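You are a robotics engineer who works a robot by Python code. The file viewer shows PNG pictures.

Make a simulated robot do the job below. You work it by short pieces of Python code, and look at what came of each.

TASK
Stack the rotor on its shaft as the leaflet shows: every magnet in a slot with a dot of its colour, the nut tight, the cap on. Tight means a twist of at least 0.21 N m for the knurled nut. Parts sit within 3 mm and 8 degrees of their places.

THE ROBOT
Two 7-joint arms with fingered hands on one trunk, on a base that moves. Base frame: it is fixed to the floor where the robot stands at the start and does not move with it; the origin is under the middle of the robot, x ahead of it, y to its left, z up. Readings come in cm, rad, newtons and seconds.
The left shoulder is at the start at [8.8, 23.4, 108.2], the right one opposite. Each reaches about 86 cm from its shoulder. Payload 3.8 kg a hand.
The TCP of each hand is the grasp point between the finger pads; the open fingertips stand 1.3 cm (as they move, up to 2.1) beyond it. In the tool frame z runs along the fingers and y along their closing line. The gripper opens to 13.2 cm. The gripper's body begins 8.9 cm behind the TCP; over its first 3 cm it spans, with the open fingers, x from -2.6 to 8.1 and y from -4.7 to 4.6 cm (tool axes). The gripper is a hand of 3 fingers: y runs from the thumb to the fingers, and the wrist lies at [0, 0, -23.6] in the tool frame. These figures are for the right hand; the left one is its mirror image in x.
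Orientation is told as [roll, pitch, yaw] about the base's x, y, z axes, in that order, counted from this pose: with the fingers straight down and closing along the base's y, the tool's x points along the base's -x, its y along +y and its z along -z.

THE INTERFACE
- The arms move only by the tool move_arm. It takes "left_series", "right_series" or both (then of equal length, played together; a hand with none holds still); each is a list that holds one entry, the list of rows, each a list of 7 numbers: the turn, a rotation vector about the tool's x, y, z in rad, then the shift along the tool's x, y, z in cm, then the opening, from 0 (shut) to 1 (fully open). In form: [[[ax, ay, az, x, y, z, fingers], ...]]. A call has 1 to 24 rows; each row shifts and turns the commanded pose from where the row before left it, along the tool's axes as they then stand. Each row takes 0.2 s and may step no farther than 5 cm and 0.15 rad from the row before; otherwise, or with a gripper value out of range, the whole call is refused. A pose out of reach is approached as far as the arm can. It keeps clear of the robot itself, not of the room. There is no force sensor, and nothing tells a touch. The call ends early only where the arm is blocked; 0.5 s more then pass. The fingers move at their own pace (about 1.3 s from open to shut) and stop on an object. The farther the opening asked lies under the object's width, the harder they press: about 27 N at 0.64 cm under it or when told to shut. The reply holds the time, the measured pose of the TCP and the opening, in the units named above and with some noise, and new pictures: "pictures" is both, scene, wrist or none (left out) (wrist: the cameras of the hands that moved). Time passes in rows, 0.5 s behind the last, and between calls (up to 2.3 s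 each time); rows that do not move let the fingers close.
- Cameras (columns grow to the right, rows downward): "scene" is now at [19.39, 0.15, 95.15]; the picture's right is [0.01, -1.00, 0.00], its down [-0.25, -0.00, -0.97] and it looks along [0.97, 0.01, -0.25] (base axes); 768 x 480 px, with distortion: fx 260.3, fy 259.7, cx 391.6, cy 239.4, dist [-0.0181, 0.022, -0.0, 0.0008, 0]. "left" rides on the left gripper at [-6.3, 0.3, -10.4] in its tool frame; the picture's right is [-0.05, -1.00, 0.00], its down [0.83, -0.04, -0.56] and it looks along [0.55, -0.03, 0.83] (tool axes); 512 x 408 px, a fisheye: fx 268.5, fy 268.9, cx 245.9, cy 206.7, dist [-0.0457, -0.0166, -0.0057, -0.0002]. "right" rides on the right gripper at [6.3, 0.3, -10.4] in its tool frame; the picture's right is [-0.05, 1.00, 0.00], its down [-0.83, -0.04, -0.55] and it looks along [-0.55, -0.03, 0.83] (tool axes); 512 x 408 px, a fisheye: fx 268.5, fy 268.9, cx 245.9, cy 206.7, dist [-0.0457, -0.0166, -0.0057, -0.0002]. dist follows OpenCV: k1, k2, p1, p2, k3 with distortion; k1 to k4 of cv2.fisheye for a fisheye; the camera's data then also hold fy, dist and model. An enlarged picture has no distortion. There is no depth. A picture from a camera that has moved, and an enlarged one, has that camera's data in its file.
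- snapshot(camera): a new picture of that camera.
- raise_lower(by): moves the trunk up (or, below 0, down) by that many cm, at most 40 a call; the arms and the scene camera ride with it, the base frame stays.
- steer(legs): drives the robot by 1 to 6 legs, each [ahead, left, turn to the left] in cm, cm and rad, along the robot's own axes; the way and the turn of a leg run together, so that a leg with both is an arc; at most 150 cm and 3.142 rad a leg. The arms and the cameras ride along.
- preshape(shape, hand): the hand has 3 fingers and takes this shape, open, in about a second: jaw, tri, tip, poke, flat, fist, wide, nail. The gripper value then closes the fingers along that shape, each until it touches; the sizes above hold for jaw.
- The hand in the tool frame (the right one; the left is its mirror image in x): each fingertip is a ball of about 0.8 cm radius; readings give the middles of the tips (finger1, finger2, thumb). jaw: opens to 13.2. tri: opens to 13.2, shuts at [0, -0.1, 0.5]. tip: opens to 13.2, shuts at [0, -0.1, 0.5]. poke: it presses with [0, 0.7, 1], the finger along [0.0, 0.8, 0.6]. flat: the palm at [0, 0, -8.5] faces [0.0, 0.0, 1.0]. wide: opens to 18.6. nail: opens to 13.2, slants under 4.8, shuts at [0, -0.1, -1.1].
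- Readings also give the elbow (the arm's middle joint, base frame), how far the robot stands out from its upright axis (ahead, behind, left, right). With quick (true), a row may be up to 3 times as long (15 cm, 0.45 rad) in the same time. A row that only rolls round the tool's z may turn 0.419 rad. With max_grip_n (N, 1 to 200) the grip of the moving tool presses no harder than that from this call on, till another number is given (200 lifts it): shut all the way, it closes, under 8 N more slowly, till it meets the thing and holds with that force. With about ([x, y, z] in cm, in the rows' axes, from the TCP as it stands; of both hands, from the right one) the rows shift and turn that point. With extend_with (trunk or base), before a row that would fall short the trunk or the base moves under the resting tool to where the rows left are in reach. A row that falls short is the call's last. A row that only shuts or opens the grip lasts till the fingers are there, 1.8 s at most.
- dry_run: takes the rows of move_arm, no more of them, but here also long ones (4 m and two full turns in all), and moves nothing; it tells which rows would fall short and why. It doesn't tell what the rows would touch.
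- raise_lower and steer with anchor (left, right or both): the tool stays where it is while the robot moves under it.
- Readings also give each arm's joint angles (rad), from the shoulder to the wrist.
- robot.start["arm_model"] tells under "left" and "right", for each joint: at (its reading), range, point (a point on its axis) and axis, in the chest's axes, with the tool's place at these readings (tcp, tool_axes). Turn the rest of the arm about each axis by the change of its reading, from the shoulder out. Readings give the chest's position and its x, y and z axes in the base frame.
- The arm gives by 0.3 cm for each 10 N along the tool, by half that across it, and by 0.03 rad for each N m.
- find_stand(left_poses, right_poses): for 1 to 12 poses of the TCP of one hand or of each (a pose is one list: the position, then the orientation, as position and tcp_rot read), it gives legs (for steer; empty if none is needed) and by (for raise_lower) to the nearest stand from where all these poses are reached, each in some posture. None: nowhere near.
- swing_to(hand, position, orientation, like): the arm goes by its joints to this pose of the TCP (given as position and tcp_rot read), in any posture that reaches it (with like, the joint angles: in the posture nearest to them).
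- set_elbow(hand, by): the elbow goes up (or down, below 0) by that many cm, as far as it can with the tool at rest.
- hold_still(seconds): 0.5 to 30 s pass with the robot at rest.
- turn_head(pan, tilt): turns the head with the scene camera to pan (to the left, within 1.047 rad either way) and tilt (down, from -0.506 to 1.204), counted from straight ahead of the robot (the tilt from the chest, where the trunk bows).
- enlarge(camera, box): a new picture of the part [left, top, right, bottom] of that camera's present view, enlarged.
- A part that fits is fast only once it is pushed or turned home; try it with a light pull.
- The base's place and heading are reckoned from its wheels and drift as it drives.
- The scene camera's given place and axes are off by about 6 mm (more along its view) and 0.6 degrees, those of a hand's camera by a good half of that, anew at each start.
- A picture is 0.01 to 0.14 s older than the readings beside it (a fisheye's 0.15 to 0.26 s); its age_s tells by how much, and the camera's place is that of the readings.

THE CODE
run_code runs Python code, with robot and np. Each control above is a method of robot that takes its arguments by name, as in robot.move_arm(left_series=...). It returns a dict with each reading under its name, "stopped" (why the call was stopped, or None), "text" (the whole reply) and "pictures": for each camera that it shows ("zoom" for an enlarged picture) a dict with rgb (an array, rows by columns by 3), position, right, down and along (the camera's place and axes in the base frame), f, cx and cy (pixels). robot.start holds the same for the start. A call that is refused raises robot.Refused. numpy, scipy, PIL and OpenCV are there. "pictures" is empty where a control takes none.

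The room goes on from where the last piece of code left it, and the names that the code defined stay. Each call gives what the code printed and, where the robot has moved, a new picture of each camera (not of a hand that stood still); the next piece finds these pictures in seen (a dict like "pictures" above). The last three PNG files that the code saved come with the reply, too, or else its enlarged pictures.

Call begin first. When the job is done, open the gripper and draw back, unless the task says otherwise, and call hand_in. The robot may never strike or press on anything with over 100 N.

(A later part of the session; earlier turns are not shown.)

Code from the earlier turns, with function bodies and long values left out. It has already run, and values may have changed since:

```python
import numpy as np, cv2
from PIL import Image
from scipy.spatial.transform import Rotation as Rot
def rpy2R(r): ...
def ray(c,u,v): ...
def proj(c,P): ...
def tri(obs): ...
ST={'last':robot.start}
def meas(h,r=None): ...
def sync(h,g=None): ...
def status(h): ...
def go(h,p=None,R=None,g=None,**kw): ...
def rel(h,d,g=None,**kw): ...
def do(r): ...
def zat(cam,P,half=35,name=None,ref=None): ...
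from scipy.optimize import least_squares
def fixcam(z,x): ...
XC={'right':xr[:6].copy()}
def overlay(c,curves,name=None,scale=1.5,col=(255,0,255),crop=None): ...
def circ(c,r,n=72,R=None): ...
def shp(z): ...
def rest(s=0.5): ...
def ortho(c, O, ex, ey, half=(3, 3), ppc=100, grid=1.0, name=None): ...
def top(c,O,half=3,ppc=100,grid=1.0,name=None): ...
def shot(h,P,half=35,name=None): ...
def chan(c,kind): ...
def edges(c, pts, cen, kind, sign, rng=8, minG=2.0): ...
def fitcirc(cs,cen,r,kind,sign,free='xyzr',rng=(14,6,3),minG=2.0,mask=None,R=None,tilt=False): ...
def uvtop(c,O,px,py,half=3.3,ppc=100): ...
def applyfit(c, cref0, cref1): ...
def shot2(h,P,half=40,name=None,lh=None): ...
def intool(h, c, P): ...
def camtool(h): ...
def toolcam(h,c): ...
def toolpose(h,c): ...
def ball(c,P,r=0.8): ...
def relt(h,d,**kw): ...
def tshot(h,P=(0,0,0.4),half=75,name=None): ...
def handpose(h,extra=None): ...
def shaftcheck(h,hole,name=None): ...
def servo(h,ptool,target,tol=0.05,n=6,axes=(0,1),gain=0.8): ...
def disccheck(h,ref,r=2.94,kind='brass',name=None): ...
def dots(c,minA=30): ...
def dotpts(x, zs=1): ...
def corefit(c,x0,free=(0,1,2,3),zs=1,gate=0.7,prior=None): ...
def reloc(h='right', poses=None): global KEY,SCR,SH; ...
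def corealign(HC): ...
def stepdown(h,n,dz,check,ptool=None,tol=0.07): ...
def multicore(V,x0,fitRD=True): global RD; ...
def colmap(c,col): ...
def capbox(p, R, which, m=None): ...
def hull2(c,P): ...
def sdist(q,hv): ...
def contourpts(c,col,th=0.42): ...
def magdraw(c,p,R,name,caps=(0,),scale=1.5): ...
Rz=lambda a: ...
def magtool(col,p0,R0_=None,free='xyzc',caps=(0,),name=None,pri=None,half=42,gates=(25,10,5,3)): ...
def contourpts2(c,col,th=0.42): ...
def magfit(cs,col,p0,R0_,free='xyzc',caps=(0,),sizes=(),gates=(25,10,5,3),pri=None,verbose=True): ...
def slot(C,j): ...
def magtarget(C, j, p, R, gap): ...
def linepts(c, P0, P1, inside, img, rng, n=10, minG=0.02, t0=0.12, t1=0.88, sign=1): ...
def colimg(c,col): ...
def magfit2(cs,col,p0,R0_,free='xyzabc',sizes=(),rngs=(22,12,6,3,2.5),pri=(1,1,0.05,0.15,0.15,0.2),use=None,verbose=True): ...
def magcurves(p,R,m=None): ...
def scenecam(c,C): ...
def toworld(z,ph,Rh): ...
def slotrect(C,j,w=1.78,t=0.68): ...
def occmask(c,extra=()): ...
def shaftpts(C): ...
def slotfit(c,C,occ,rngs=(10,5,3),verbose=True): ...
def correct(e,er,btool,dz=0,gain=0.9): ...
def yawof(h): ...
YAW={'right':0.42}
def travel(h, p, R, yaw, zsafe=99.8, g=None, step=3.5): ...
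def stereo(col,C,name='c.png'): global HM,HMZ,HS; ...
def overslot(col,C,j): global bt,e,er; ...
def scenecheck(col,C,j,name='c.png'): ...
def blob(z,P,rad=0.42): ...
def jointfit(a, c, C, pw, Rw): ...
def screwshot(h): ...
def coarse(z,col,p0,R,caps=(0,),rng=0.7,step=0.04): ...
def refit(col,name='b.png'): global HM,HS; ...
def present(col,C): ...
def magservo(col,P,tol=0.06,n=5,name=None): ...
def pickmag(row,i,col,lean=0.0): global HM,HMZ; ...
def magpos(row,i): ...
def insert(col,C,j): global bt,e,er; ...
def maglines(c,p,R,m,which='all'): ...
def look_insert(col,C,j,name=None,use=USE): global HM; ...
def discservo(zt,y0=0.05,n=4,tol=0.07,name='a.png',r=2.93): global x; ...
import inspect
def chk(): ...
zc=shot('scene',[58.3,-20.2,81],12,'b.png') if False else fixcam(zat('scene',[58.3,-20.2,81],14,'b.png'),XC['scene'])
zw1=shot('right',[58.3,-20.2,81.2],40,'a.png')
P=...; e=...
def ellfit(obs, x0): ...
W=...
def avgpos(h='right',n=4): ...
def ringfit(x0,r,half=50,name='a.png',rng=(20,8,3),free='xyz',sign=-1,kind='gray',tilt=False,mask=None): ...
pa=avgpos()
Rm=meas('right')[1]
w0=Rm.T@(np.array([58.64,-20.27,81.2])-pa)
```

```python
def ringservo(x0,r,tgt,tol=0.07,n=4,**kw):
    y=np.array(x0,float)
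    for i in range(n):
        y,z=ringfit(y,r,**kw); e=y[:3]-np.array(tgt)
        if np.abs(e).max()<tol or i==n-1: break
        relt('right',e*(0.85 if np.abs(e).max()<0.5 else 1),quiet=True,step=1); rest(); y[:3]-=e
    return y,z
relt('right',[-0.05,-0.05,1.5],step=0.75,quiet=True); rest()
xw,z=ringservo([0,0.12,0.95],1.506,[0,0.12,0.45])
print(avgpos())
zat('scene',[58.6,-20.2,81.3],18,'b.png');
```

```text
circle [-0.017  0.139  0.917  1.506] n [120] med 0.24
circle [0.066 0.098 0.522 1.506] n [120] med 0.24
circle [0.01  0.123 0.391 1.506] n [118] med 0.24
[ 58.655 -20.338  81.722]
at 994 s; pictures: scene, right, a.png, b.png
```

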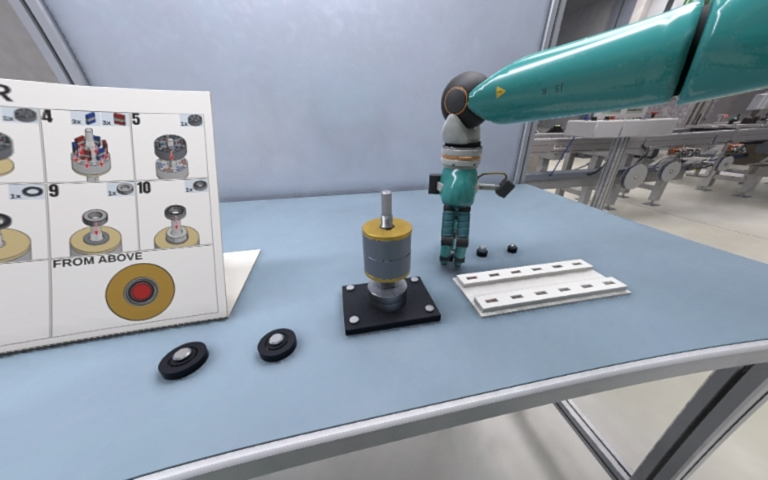

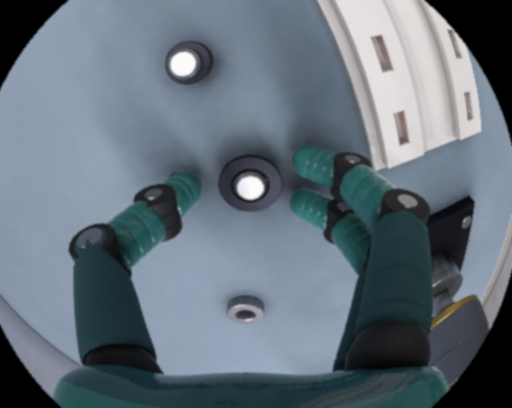

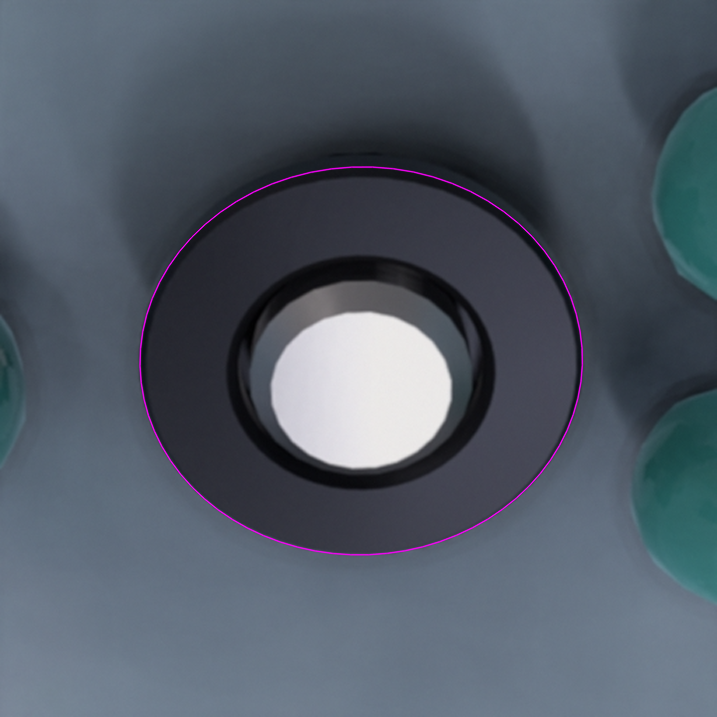

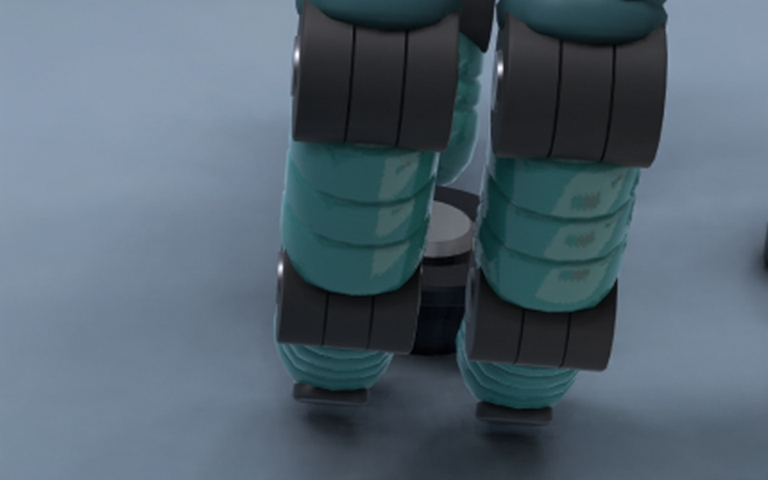

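```python
rel('right',[0,0,-0.06],quiet=True); rest()
go('right',g=0.24,quiet=True,max_grip_n=8); go('right',g=0.13,max_grip_n=8); rest(1.0); status('right')
print(ST['last']['right_fingertips'])
xw,z=ringfit([0,0.12,0.35],1.506,rng=(10,5,3),tilt=True)
rel('right',[0,0,0.8],step=0.4); rest()
xw2,z=ringfit(xw,1.506,rng=(10,5,3),tilt=True,name='c.png')
zat('scene',[58.6,-20.2,81.8],18,'b.png');
```

```text
right t 997.1 pos [ 58.76 -20.2   81.54] rpy [-0.003 -0.005  1.199] w 2.03 err [0.067 0.081 0.258] rerr [ 0.004 -0.005 -0.001] stopped None
right t 998.1 pos [ 58.79 -20.17  81.56] rpy [-0.003 -0.005  1.199] w 1.68 err [0.097 0.111 0.278] rerr [ 0.004 -0.005 -0.001] stopped None
[[1.16, 1.5, 0.51], [-1.25, 1.42, 0.54], [-0.02, -1.59, 0.32]]
circle [ 0.07   0.196  0.244  1.506 -0.021 -0.024] n [14] med 0.75
right t 999.0 pos [ 58.69 -20.22  82.44] rpy [-0.003 -0.005  1.201] w 1.57 err [-0.003  0.061  0.358] rerr [ 0.004 -0.005  0.001] stopped None
circle [ 0.058  0.18   0.287  1.506 -0.063 -0.06 ] n [30] med 0.47
at 1000 s; pictures: scene, right, a.png, c.png, b.png
```

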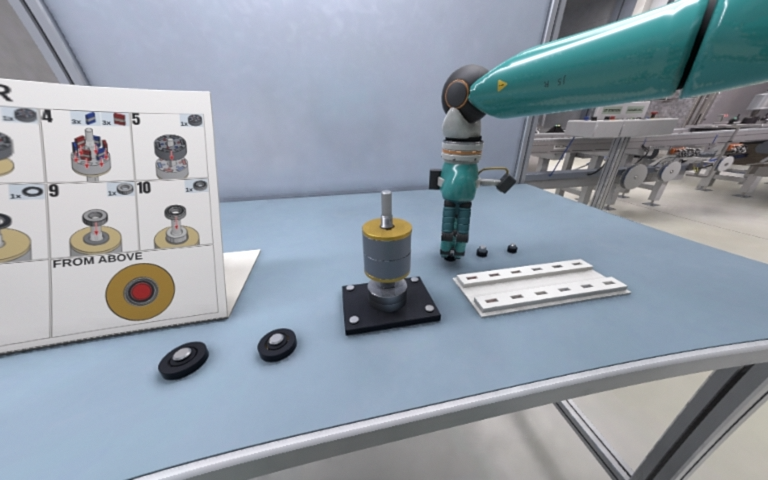

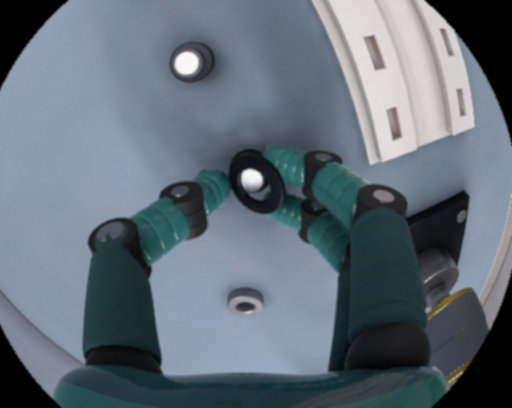

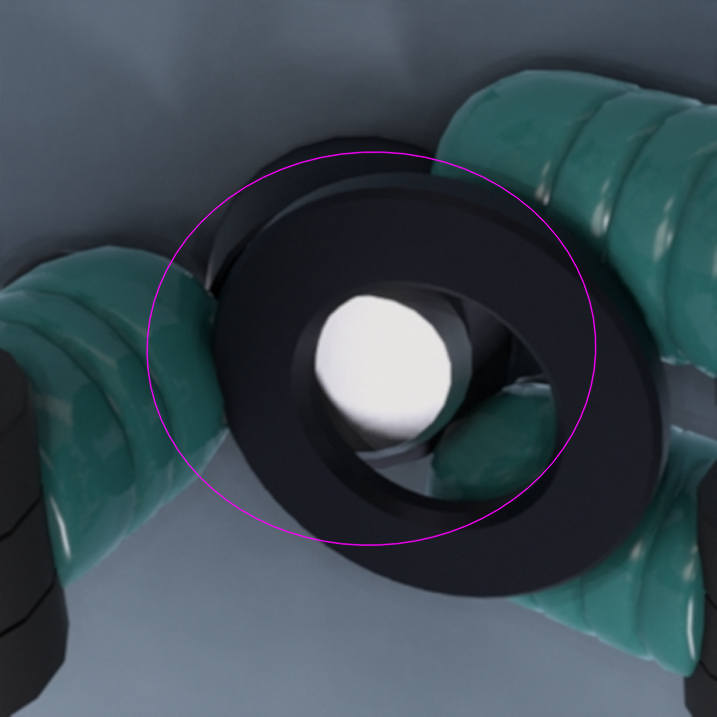

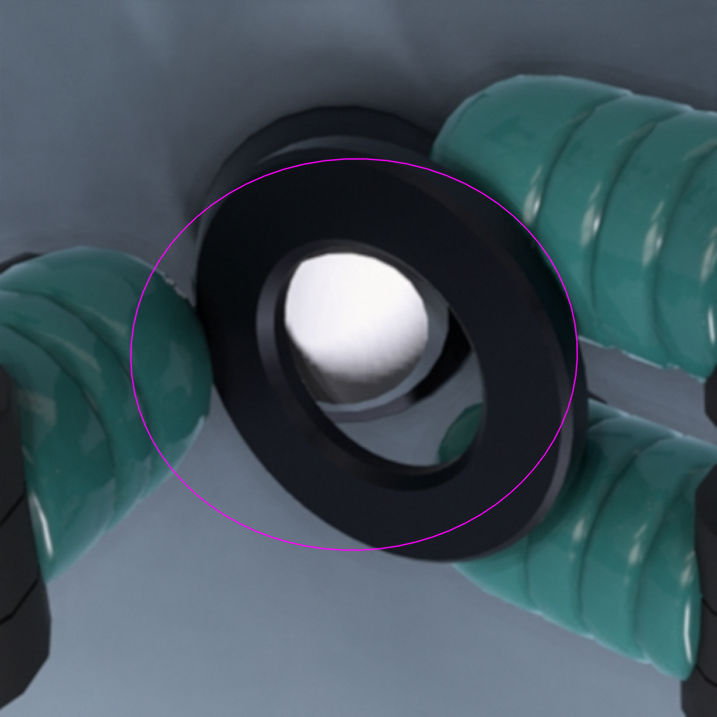

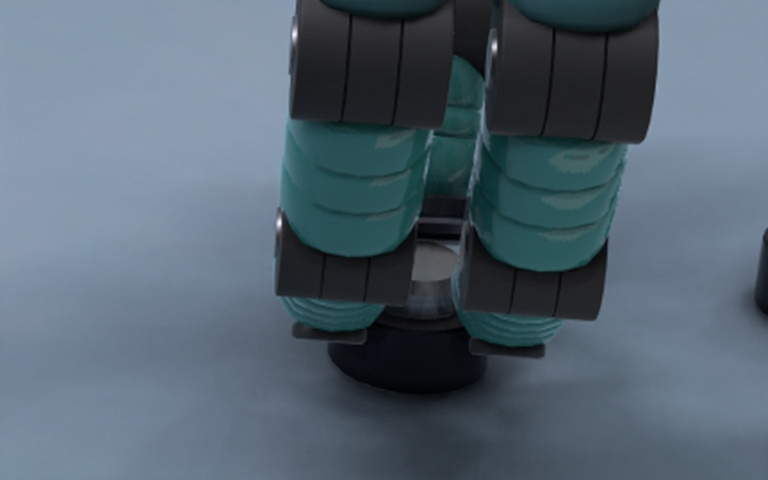

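```python
rel('right',[0,0,-0.75],step=0.25,quiet=True); rest()
ims=[]
for g in [0.145,0.175,0.205,0.24,0.32]:
    go('right',g=g,quiet=True); rest(); z=tshot('right',[0,0.1,0.3],55); ims.append(cv2.resize(z['rgb'],(400,400))); print(ST['last']['right_width'])
Image.fromarray(np.hstack(ims)).save('a.png')
```

```text
1.99
2.33
2.67
3.14
4.14
at 1006 s; pictures: scene, right, a.png
```

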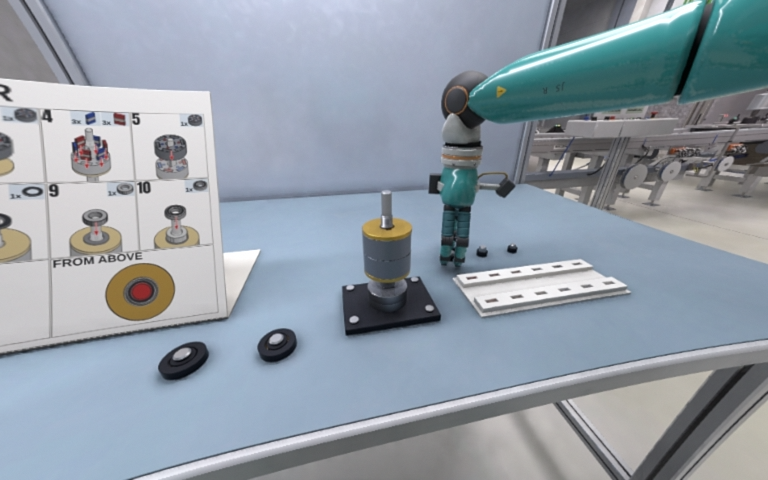

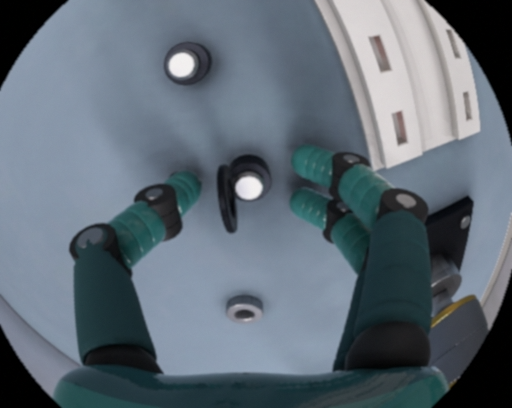

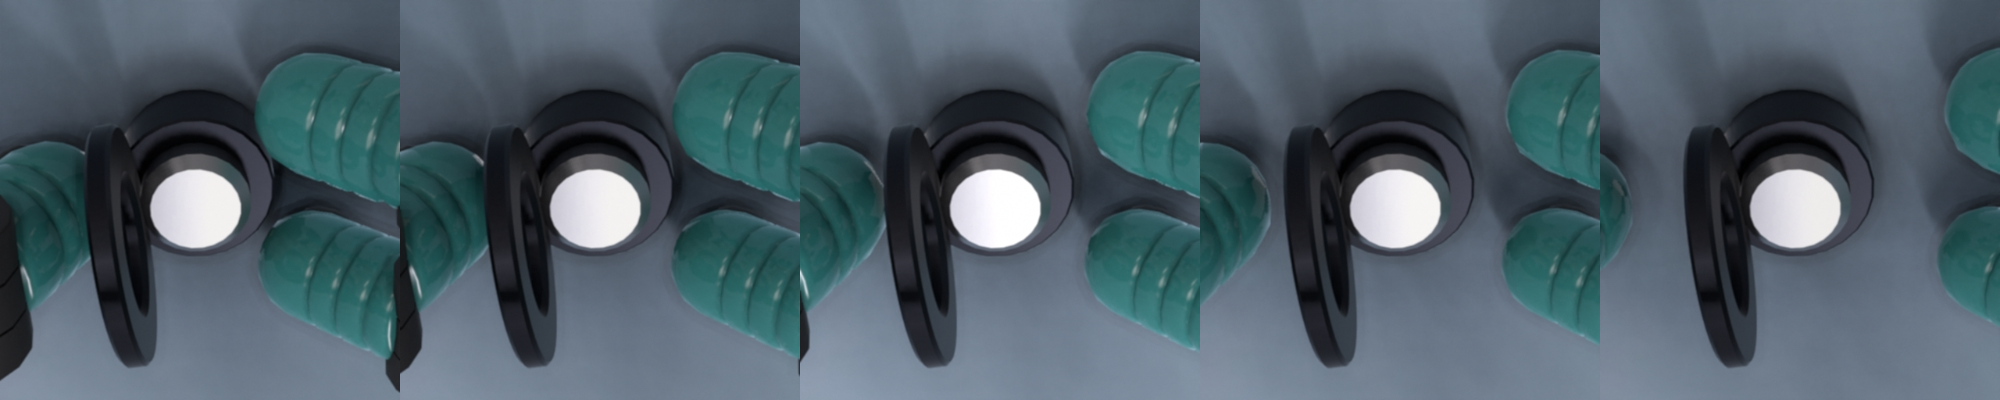

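```python
zA=shot('right',[59.6,-20,81.3],50,'c.png')
rel('right',[0,0,5],step=1.0); rest()
zB=shot('right',[59.4,-20,81.3],40,'a.png')
zc=fixcam(zat('scene',[59,-20.2,81.4],14,'b.png'),XC['scene'])
```

```text
right t 1007.5 pos [ 58.6  -20.27  86.61] rpy [-0.003 -0.005  1.201] w 4.17 err [-0.093  0.011  0.278] rerr [ 0.004 -0.005  0.001] stopped None
at 1008 s; pictures: scene, right, c.png, a.png, b.png
```

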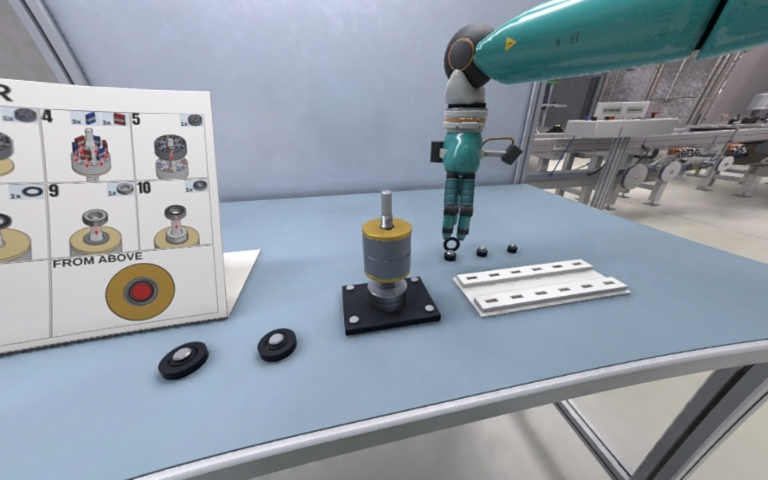

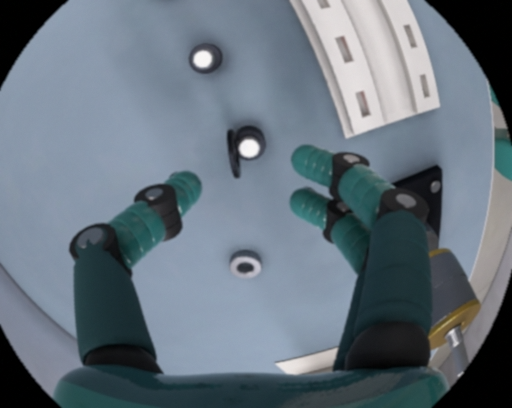

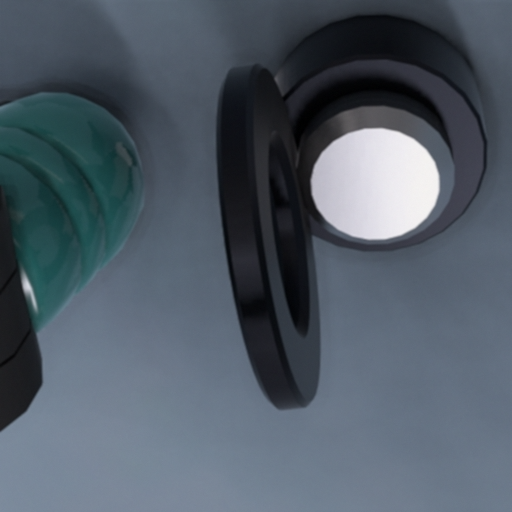

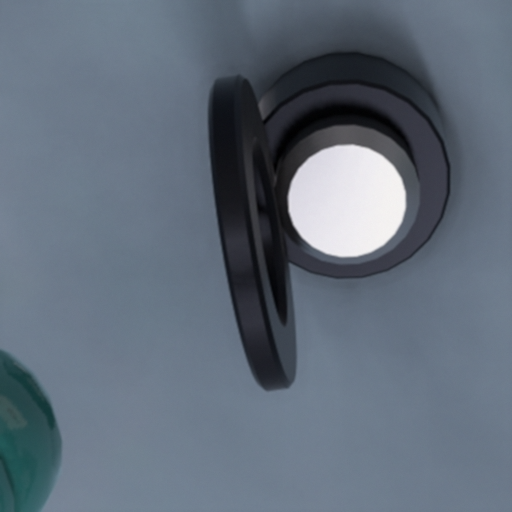

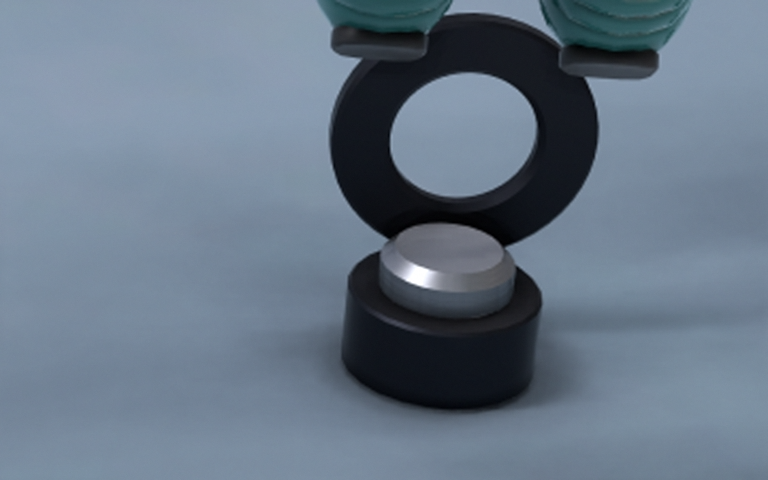

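```python
zB_t=tshot('right',[0,-0.4,4.5],45)
pa=avgpos(); Rm=meas('right')[1]
# peg top in the tool frame
pg=fitcirc([zB_t],Rm.T@(np.array([58.66,-20.3,81.62])-pa),0.6,'gray',1,free='xyr',rng=(30,8,3)); print('peg',pg,pa+Rm@pg[:3])
im=overlay(zB_t,[circ(pg[:3],pg[3])],'a.png',1.6)
ortho(zB_t,pg[:3]-[0,0,2.4],[0,1,0],[1,0,0],half=(2,2),ppc=180,grid=0.5,name='b.png');
```

```text
circle [0.115 0.101 4.97  0.596] n [120] med 0.02
peg [0.115 0.101 4.97  0.596] [ 58.497 -20.331  81.619]
at 1010 s; pictures: scene, a.png, b.png
```

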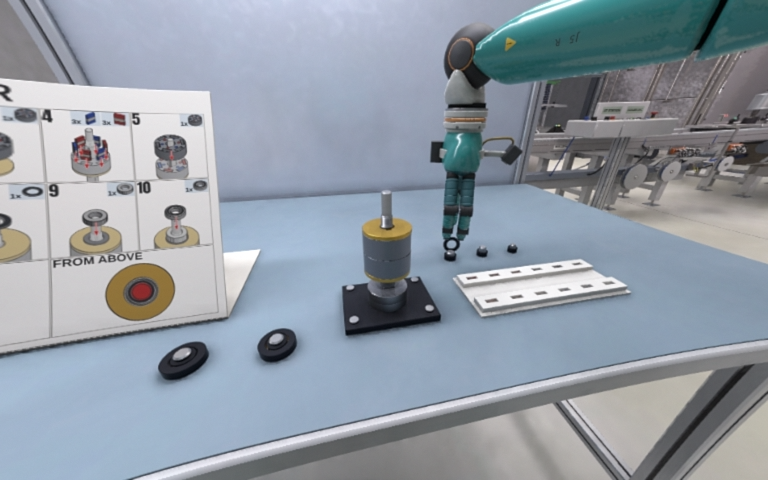

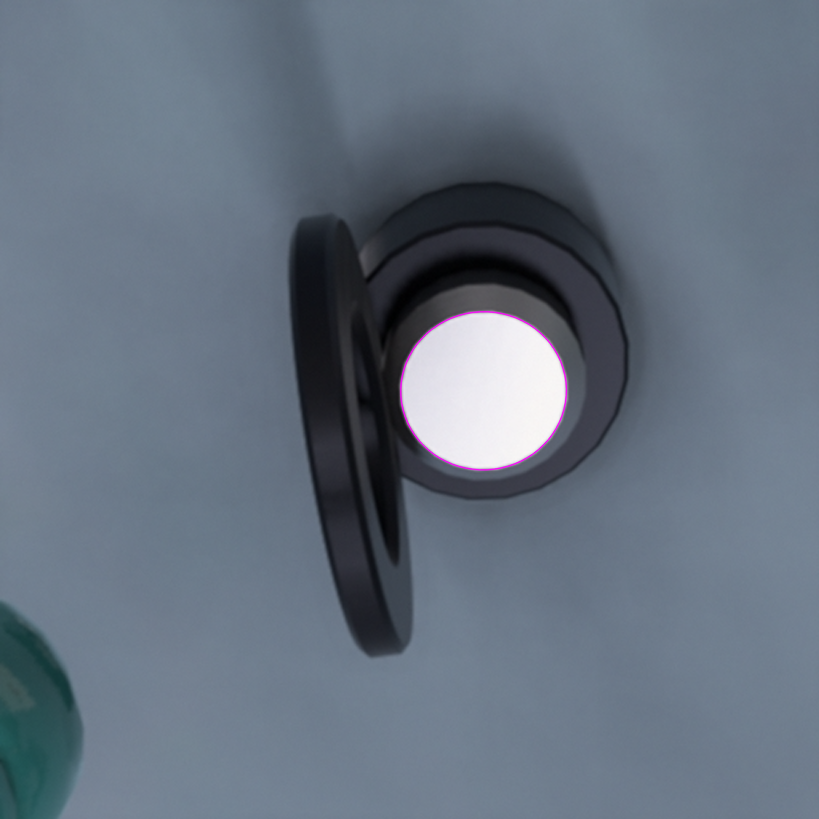

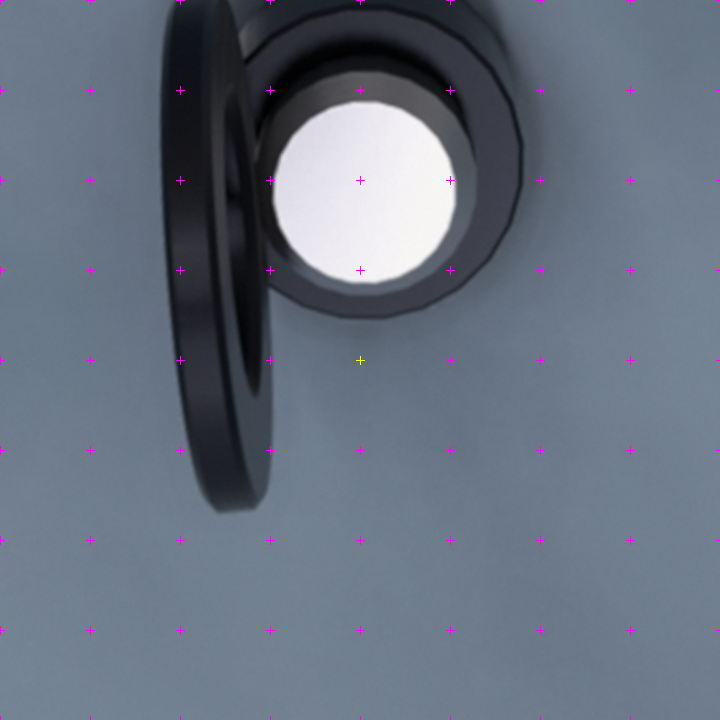

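```python
Rt=rpy2R([0,0,1.31]); YAW['right']=1.31
go('right',R=Rt,g=0.2,quiet=True); relt('right',[0.15,-0.65,0.8],quiet=True); rest()
def pegfit(p0,name='a.png'):
    z=tshot('right',p0,50); y=fitcirc([z],p0,0.596,'gray',1,free='xyz',rng=(30,8,3)); overlay(z,[circ(y[:3],y[3])],name,1.3); return y
y=pegfit([-0.05,0.75,4.15])
e=y[:3]-[-0.1,0.75,y[2]]; relt('right',e,g=0.09,quiet=True); rest(); print(ST['last']['right_fingertips'],meas('right')[0])
y=pegfit([-0.1,0.75,y[2]])
```

```text
circle [-0.219  0.695  4.12   0.596] n [120] med 0.02
[[1.19, 1.39, 0.35], [-1.18, 1.26, 0.48], [-0.06, -1.54, 0.29]] [ 59.28 -20.62  85.82]
circle [0.883 0.767 2.164 0.596] n [47] med 0.63
at 1013 s; pictures: scene, right, a.png
```

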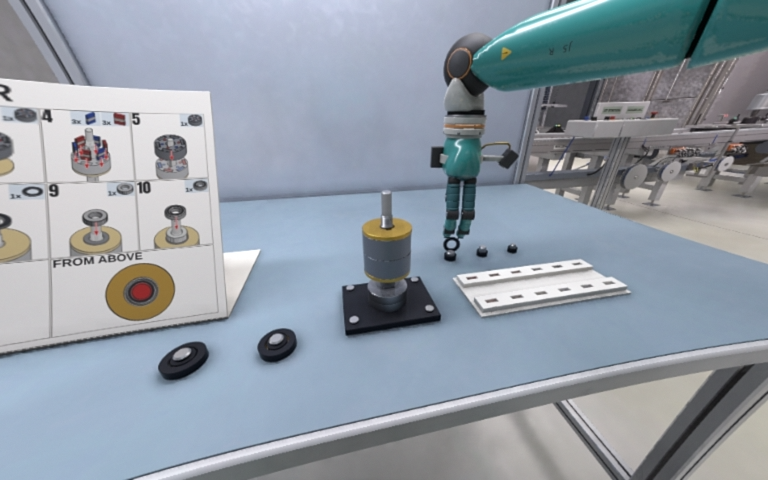

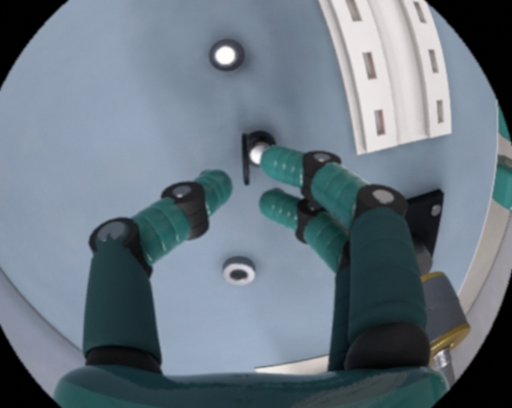

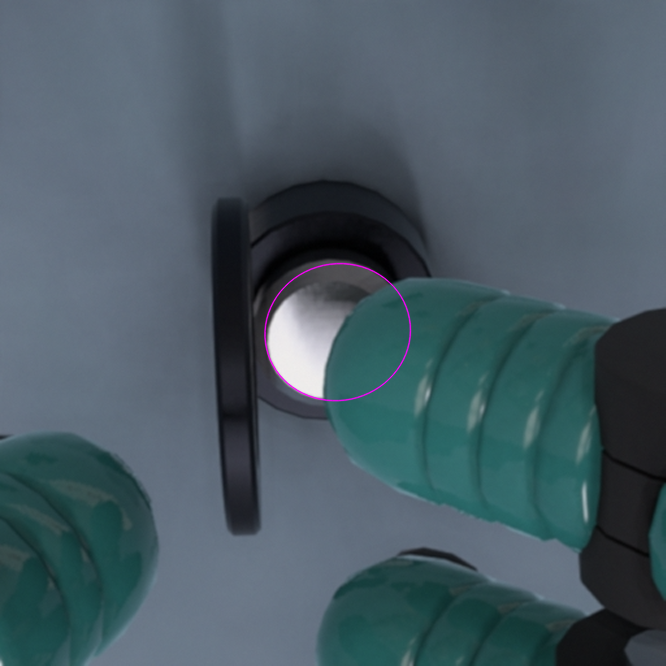

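```python
ims=[]
def snap(P=[0,0.3,1.0],half=50,s=400):
    z=tshot('right',P,half); ims.append(cv2.resize(z['rgb'],(s,s))); return z
rel('right',[0,0,-1.2],step=0.4,quiet=True); rest(); snap()
rel('right',[0,0,-1.1],step=0.4); rest(); snap()
Image.fromarray(np.hstack(ims)).save('a.png')
zat('scene',[59,-20.2,82.3],16,'b.png');
```

```text
right t 1015.4 pos [ 59.34 -20.57  83.49] rpy [ 0.    -0.003  1.311] w 1.07 err [-0.026 -0.077  0.258] rerr [ 0.003 -0.001  0.001] stopped None
at 1016 s; pictures: scene, right, a.png, b.png
```

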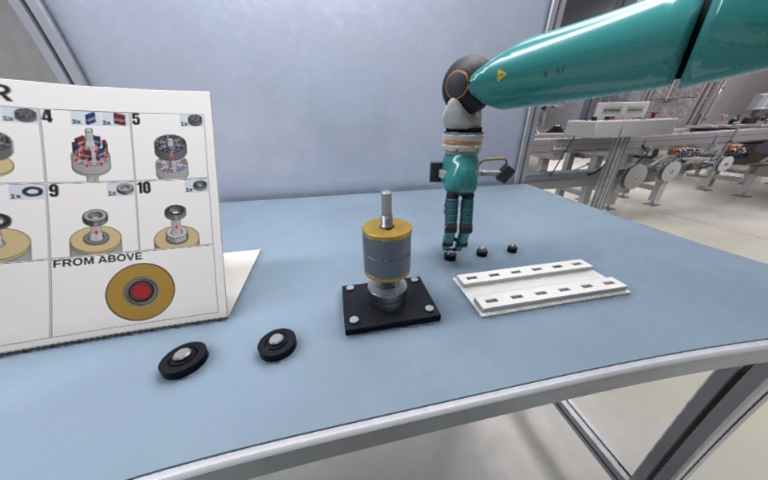

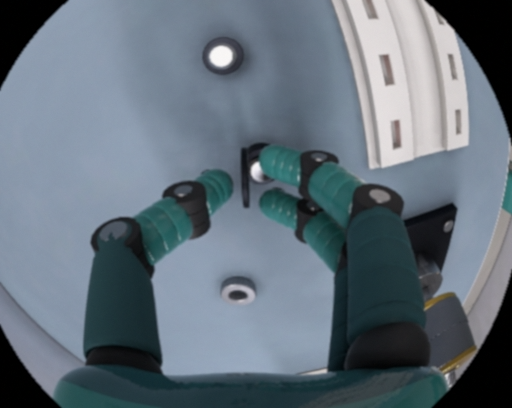

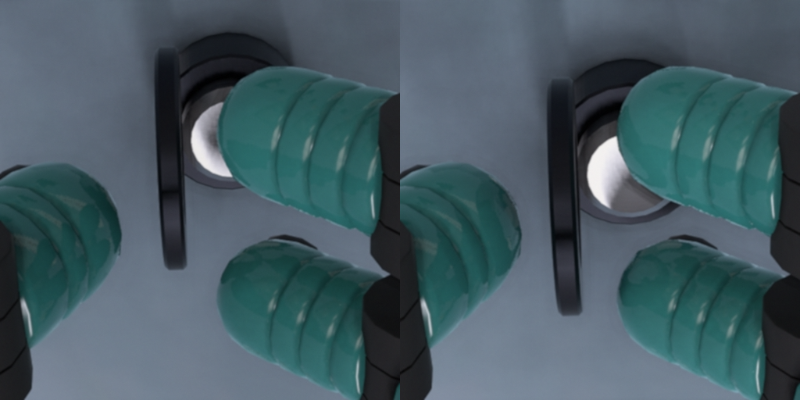

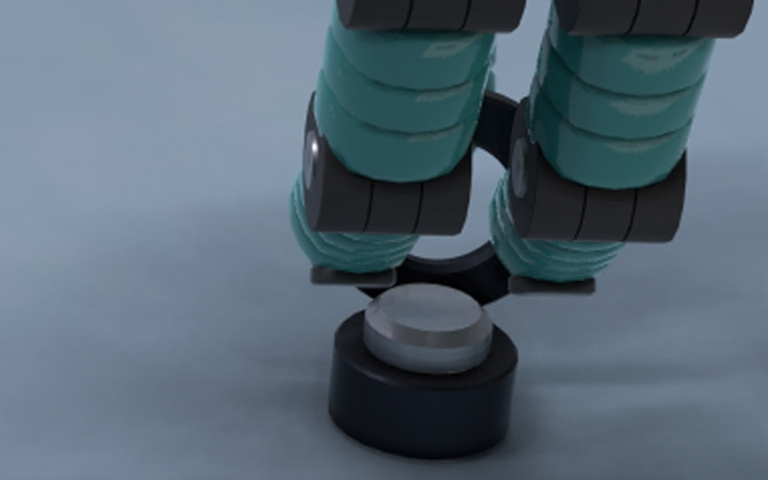

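```python
ims=[]
for i in range(4):
    relt('right',[0,0.22,0.04],step=0.08,quiet=True); rest(); snap()
Image.fromarray(np.hstack(ims)).save('a.png')
zat('scene',[59,-20.2,82.3],16,'b.png'); status('right')
```

```text
right t 1021.2 pos [ 58.44 -20.3   83.41] rpy [ 0.001 -0.004  1.309] w 1.07 err [-0.076 -0.034  0.338] rerr [ 0.004 -0.    -0.001] stopped None
at 1021 s; pictures: scene, right, a.png, b.png
```

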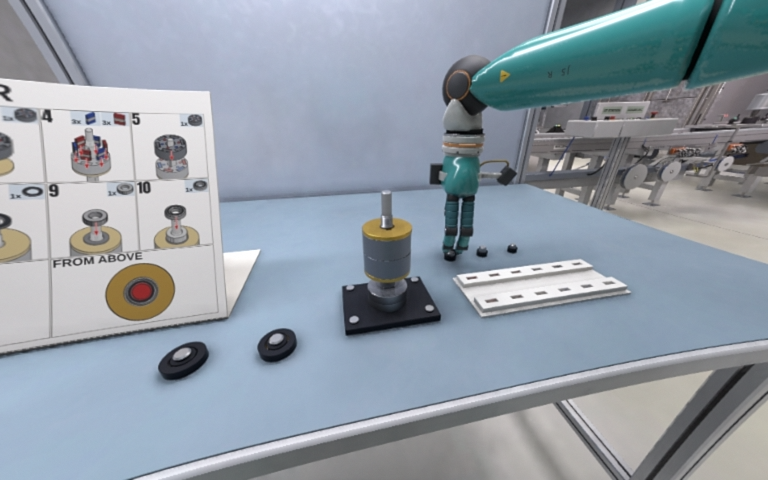

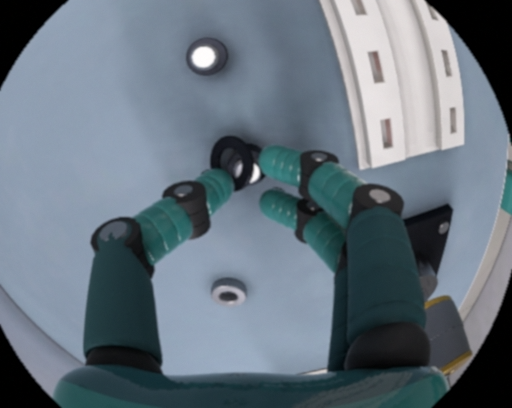

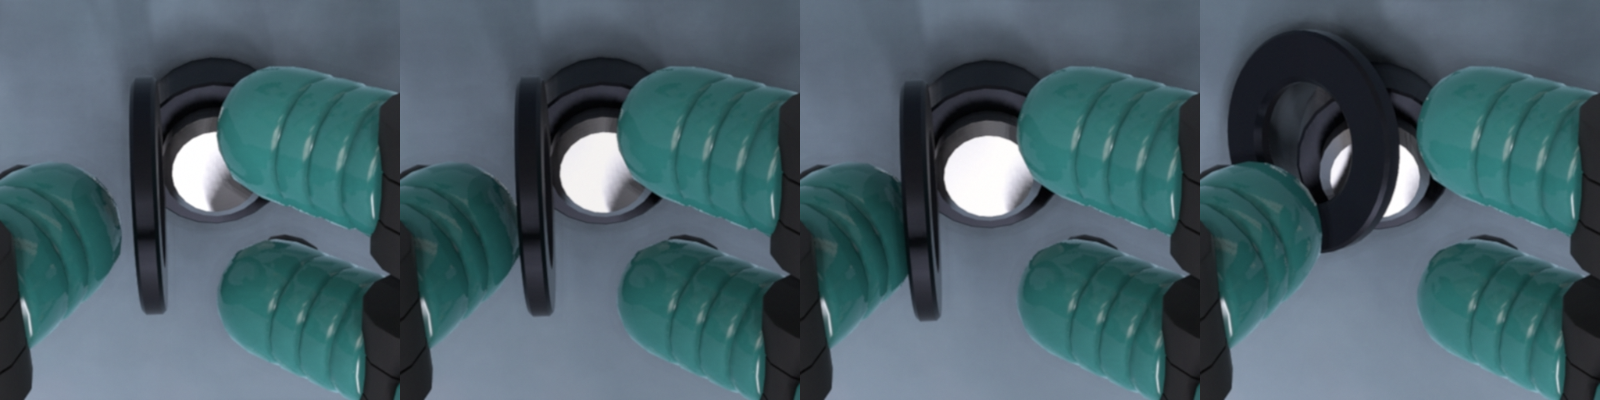

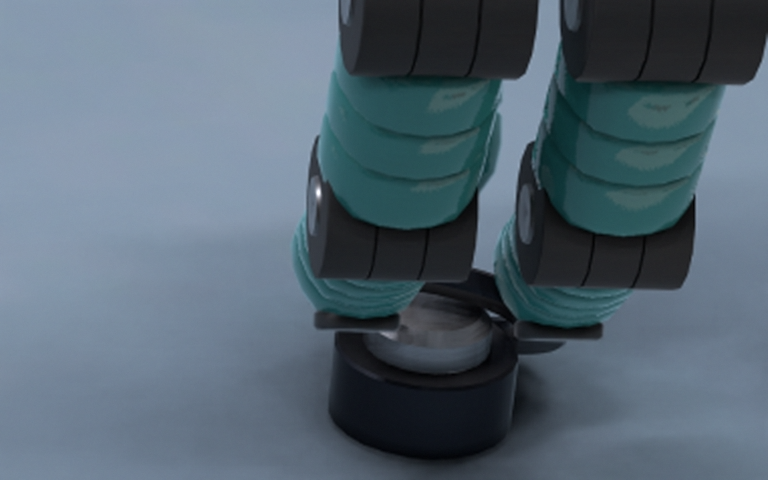

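```python
rel('right',[0,0,1.5],step=0.5,quiet=True); rel('right',[0.5,0,1.5],g=0.4,step=1); rest()
zB=shot('right',[59.2,-20.5,81.0],40,'a.png'); zBt=tshot('right',[0.3,-0.3,5.3],45)
zc=fixcam(zat('scene',[59,-20.4,81.0],14,'b.png'),XC['scene'])
```

```text
right t 1022.9 pos [ 58.94 -20.26  86.43] rpy [ 0.    -0.004  1.312] w 5.16 err [-0.076  0.006  0.358] rerr [ 0.004 -0.001  0.002] stopped None
at 1023 s; pictures: scene, right, a.png, b.png
```

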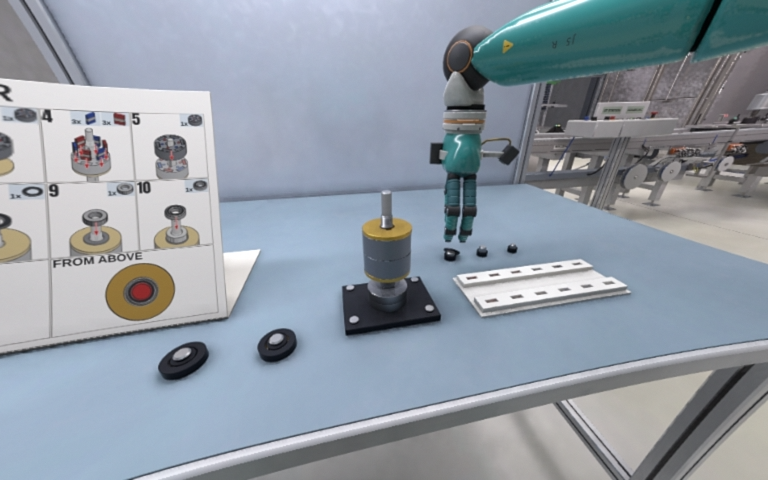

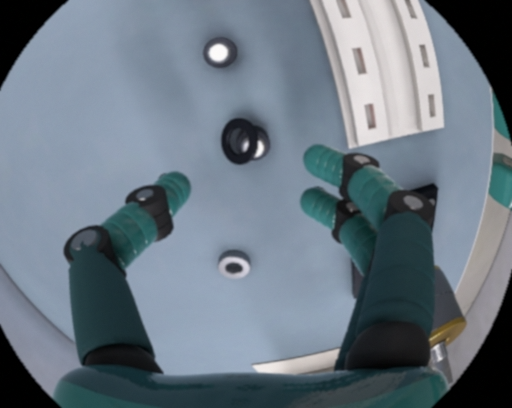

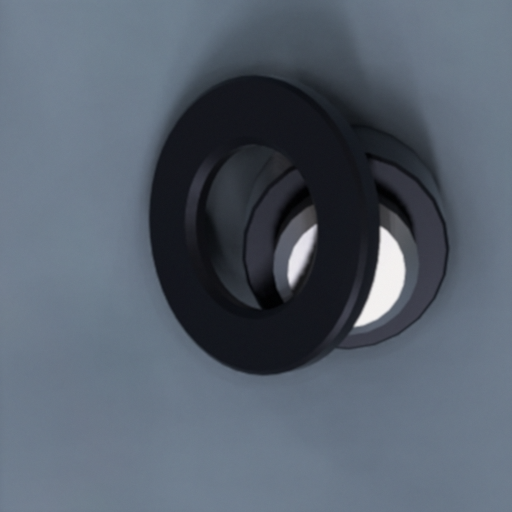

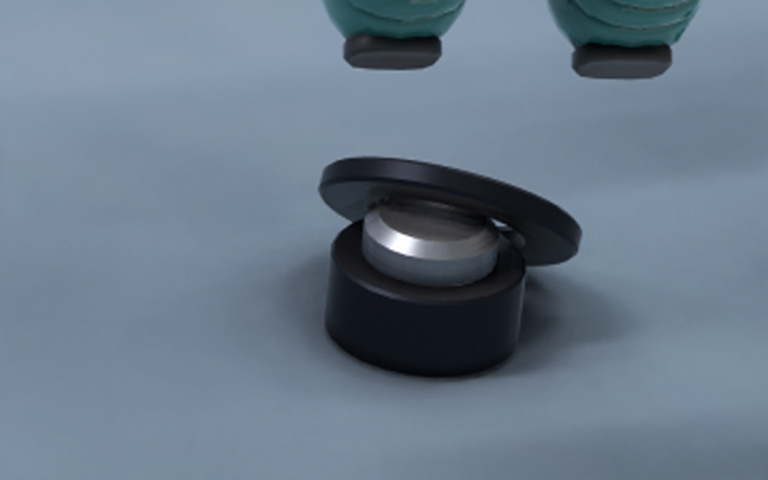

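```python
def ringpts(x,r,off):
    Rr=Rot.from_rotvec([x[3],x[4],0]).as_matrix(); return circ(x[:3]+Rr[:,2]*off,r,360,Rr)
obs=[(zB,[[151,220],[160,160],[200,96],[252,76],[300,96],[345,160],[364,235],[352,300],[310,356],[265,373],[200,345],[165,285]],1.47,0.15),
     (zc,[[321,190],[350,182],[420,186],[500,208],[560,240],[572,255],[335,213],[545,266]],1.47,-0.15)]
def res(x):
    o=[]
    for c,U,r,off in obs:
        uv=proj(c,ringpts(x,r,off)); o+=[np.min(np.linalg.norm(uv-np.array(q),axis=1)) for q in U]
    return np.array(o)
s=least_squares(res,[59.6,-20.9,81.15,0.3,0.7],x_scale=0.1); WP=s.x; print(WP,s.fun.round(1))
nrm=Rot.from_rotvec([WP[3],WP[4],0]).as_matrix()[:,2]; print(nrm,np.degrees(np.arccos(nrm[2])),np.arctan2(nrm[1],nrm[0]), ringpts(WP,1.5,-0.15)[:,2].min())
overlay(zB,[ringpts(WP,1.47,.15),ringpts(WP,.9,.15)],'a.png',1.3); overlay(zc,[ringpts(WP,1.47,.15),ringpts(WP,1.47,-.15)],'b.png',1);
```

```text
[ 59.462 -20.733  81.241   0.43    0.606] [0.7 1.7 1.2 0.2 3.  5.  0.6 0.7 0.4 1.6 1.3 2.1 3.6 1.1 0.7 1.2 1.9 4.8 7.1 1. ]
[ 0.552 -0.392  0.736] 42.58407472727528 -0.6170842863163718 80.11559954545015
at 1023 s; pictures: a.png, b.png
```

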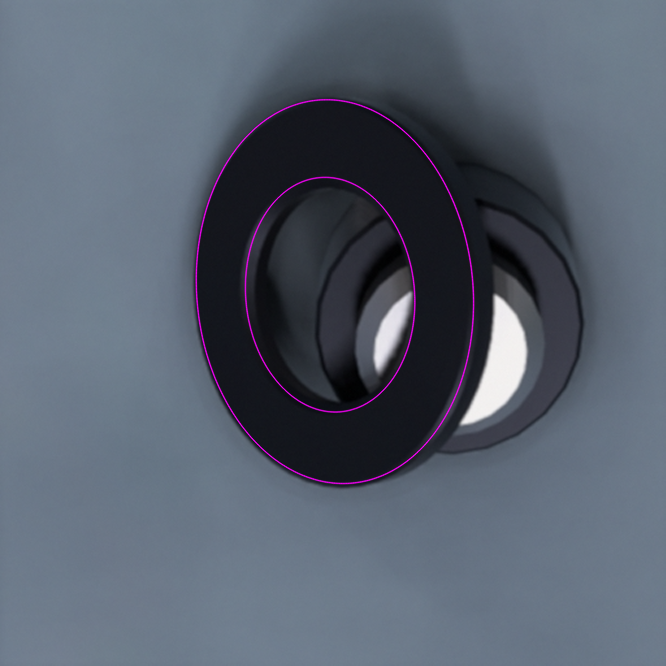

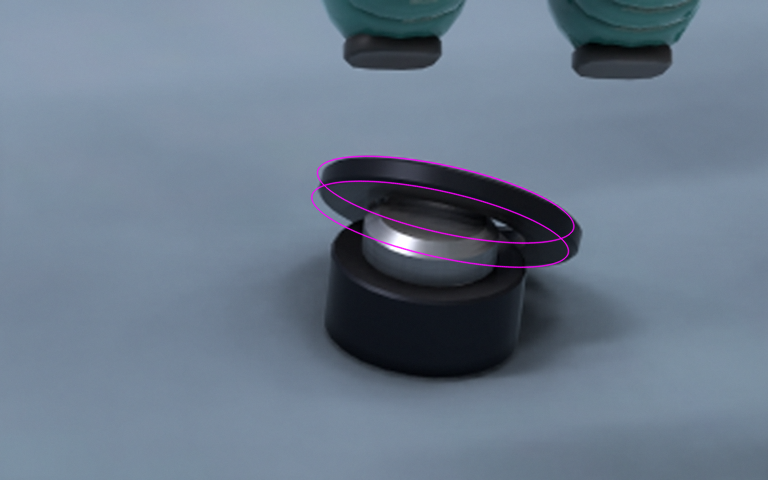

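```python
d=np.array([np.cos(-0.617),np.sin(-0.617),0]); yaw=0.954; Rt=rpy2R([0,0,yaw]); YAW['right']=yaw
p0=np.array([59.5,-20.7,0])+d*(-2.4+3.0)
go('right',p0+[0,0,85.5],Rt,g=0.33,quiet=True); go('right',p0+[0,0,82.9],step=0.8); rest(); print(ST['last']['right_fingertips'])
ims=[]; snap([0,1.0,1.5],60)
for i in range(3):
    rel('right',d*0.6,step=0.15,quiet=True); rest(); snap([0,1.0,1.5],60)
Image.fromarray(np.hstack(ims)).save('a.png')
zat('scene',[59.5,-20.8,81.6],16,'b.png'); status('right')
```

```text
right t 1025.7 pos [ 59.88 -21.04  83.23] rpy [ 0.002 -0.002  0.957] w 4.39 err [-0.109  0.007  0.33 ] rerr [0.003 0.    0.003] stopped None
[[1.17, 2.98, 0.45], [-1.24, 2.86, 0.58], [-0.01, -3.04, 0.5]]
right t 1030.9 pos [ 61.39 -22.14  83.28] rpy [-0.001 -0.003  0.955] w 4.39 err [-0.067 -0.051  0.38 ] rerr [ 0.002 -0.003  0.001] stopped None
at 1031 s; pictures: scene, right, a.png, b.png
```

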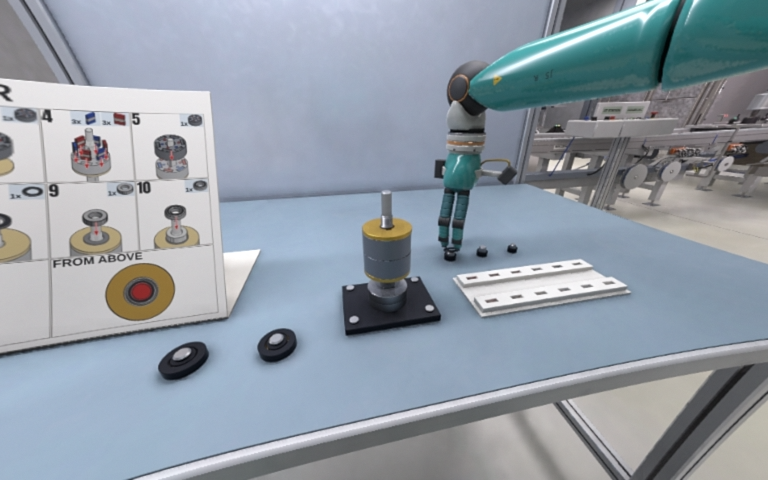

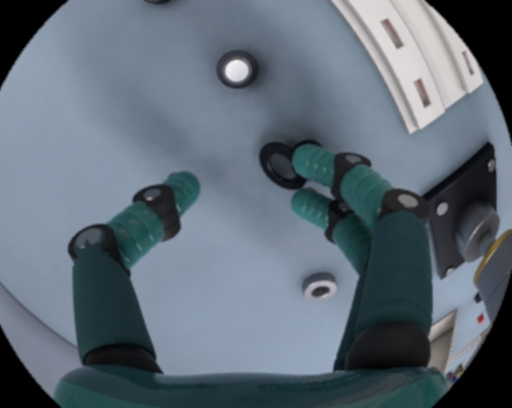

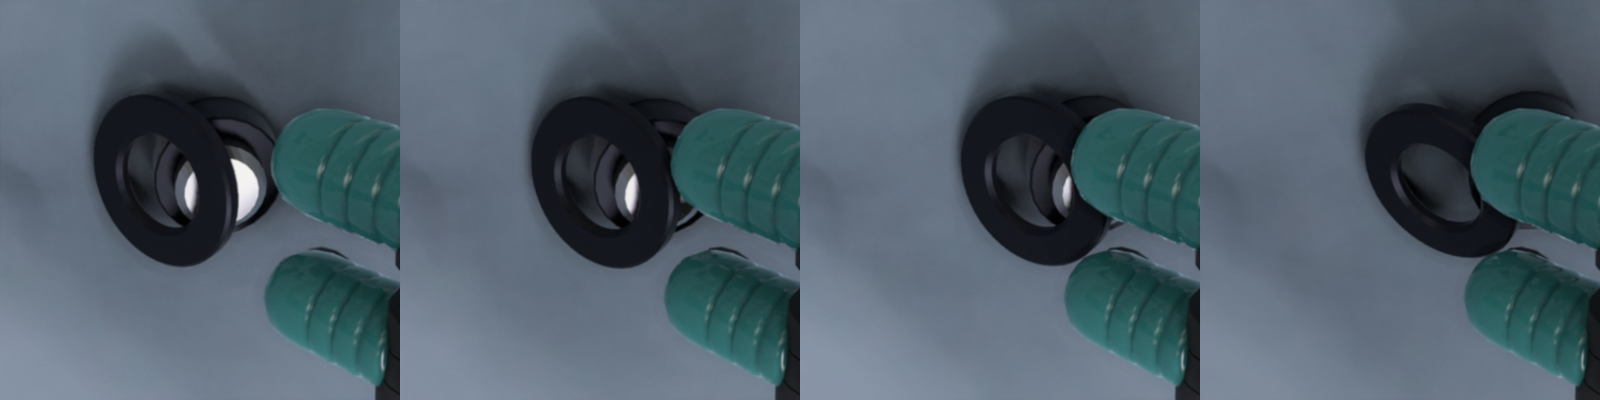

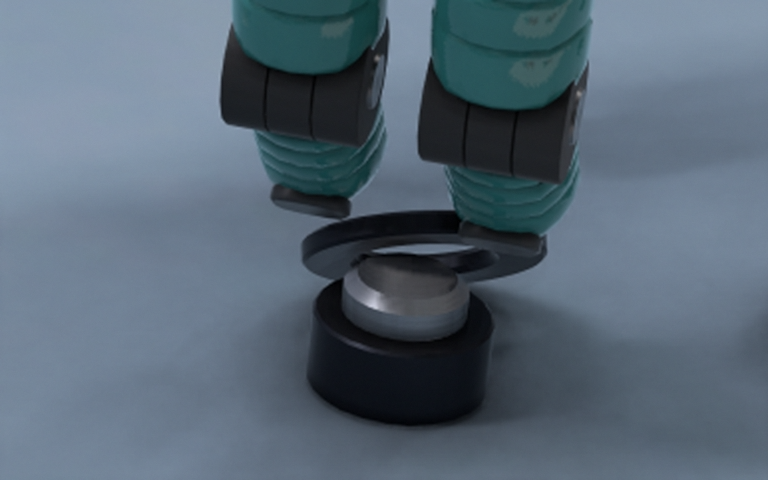

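```python
rel('right',[0,0,2],step=0.7,quiet=True); rel('right',[-1,0.5,8],step=3,quiet=True)
do(robot.raise_lower(by=-7)); sync('left'); sync('right'); print(ST['last']['chest position'])
travel('right',[60.2,-21.3,0],rpy2R([0,0,2.52]),2.52,zsafe=86.5,g=0.4); rest(); status('right')
zB=shot('right',[60,-21,80.8],42,'a.png')
zc=fixcam(zat('scene',[59.5,-20.8,81.0],14,'b.png'),XC['scene'])
```

```text
[3.8, -0.08, 108.67]
right t 1038.1 pos [ 60.24 -21.04  86.14] rpy [ 0.007 -0.004  2.518] w 5.3 err [ 0.04  0.26 -0.36] rerr [-0.003  0.007 -0.002] stopped None
at 1038 s; pictures: scene, right, left, a.png, b.png
```

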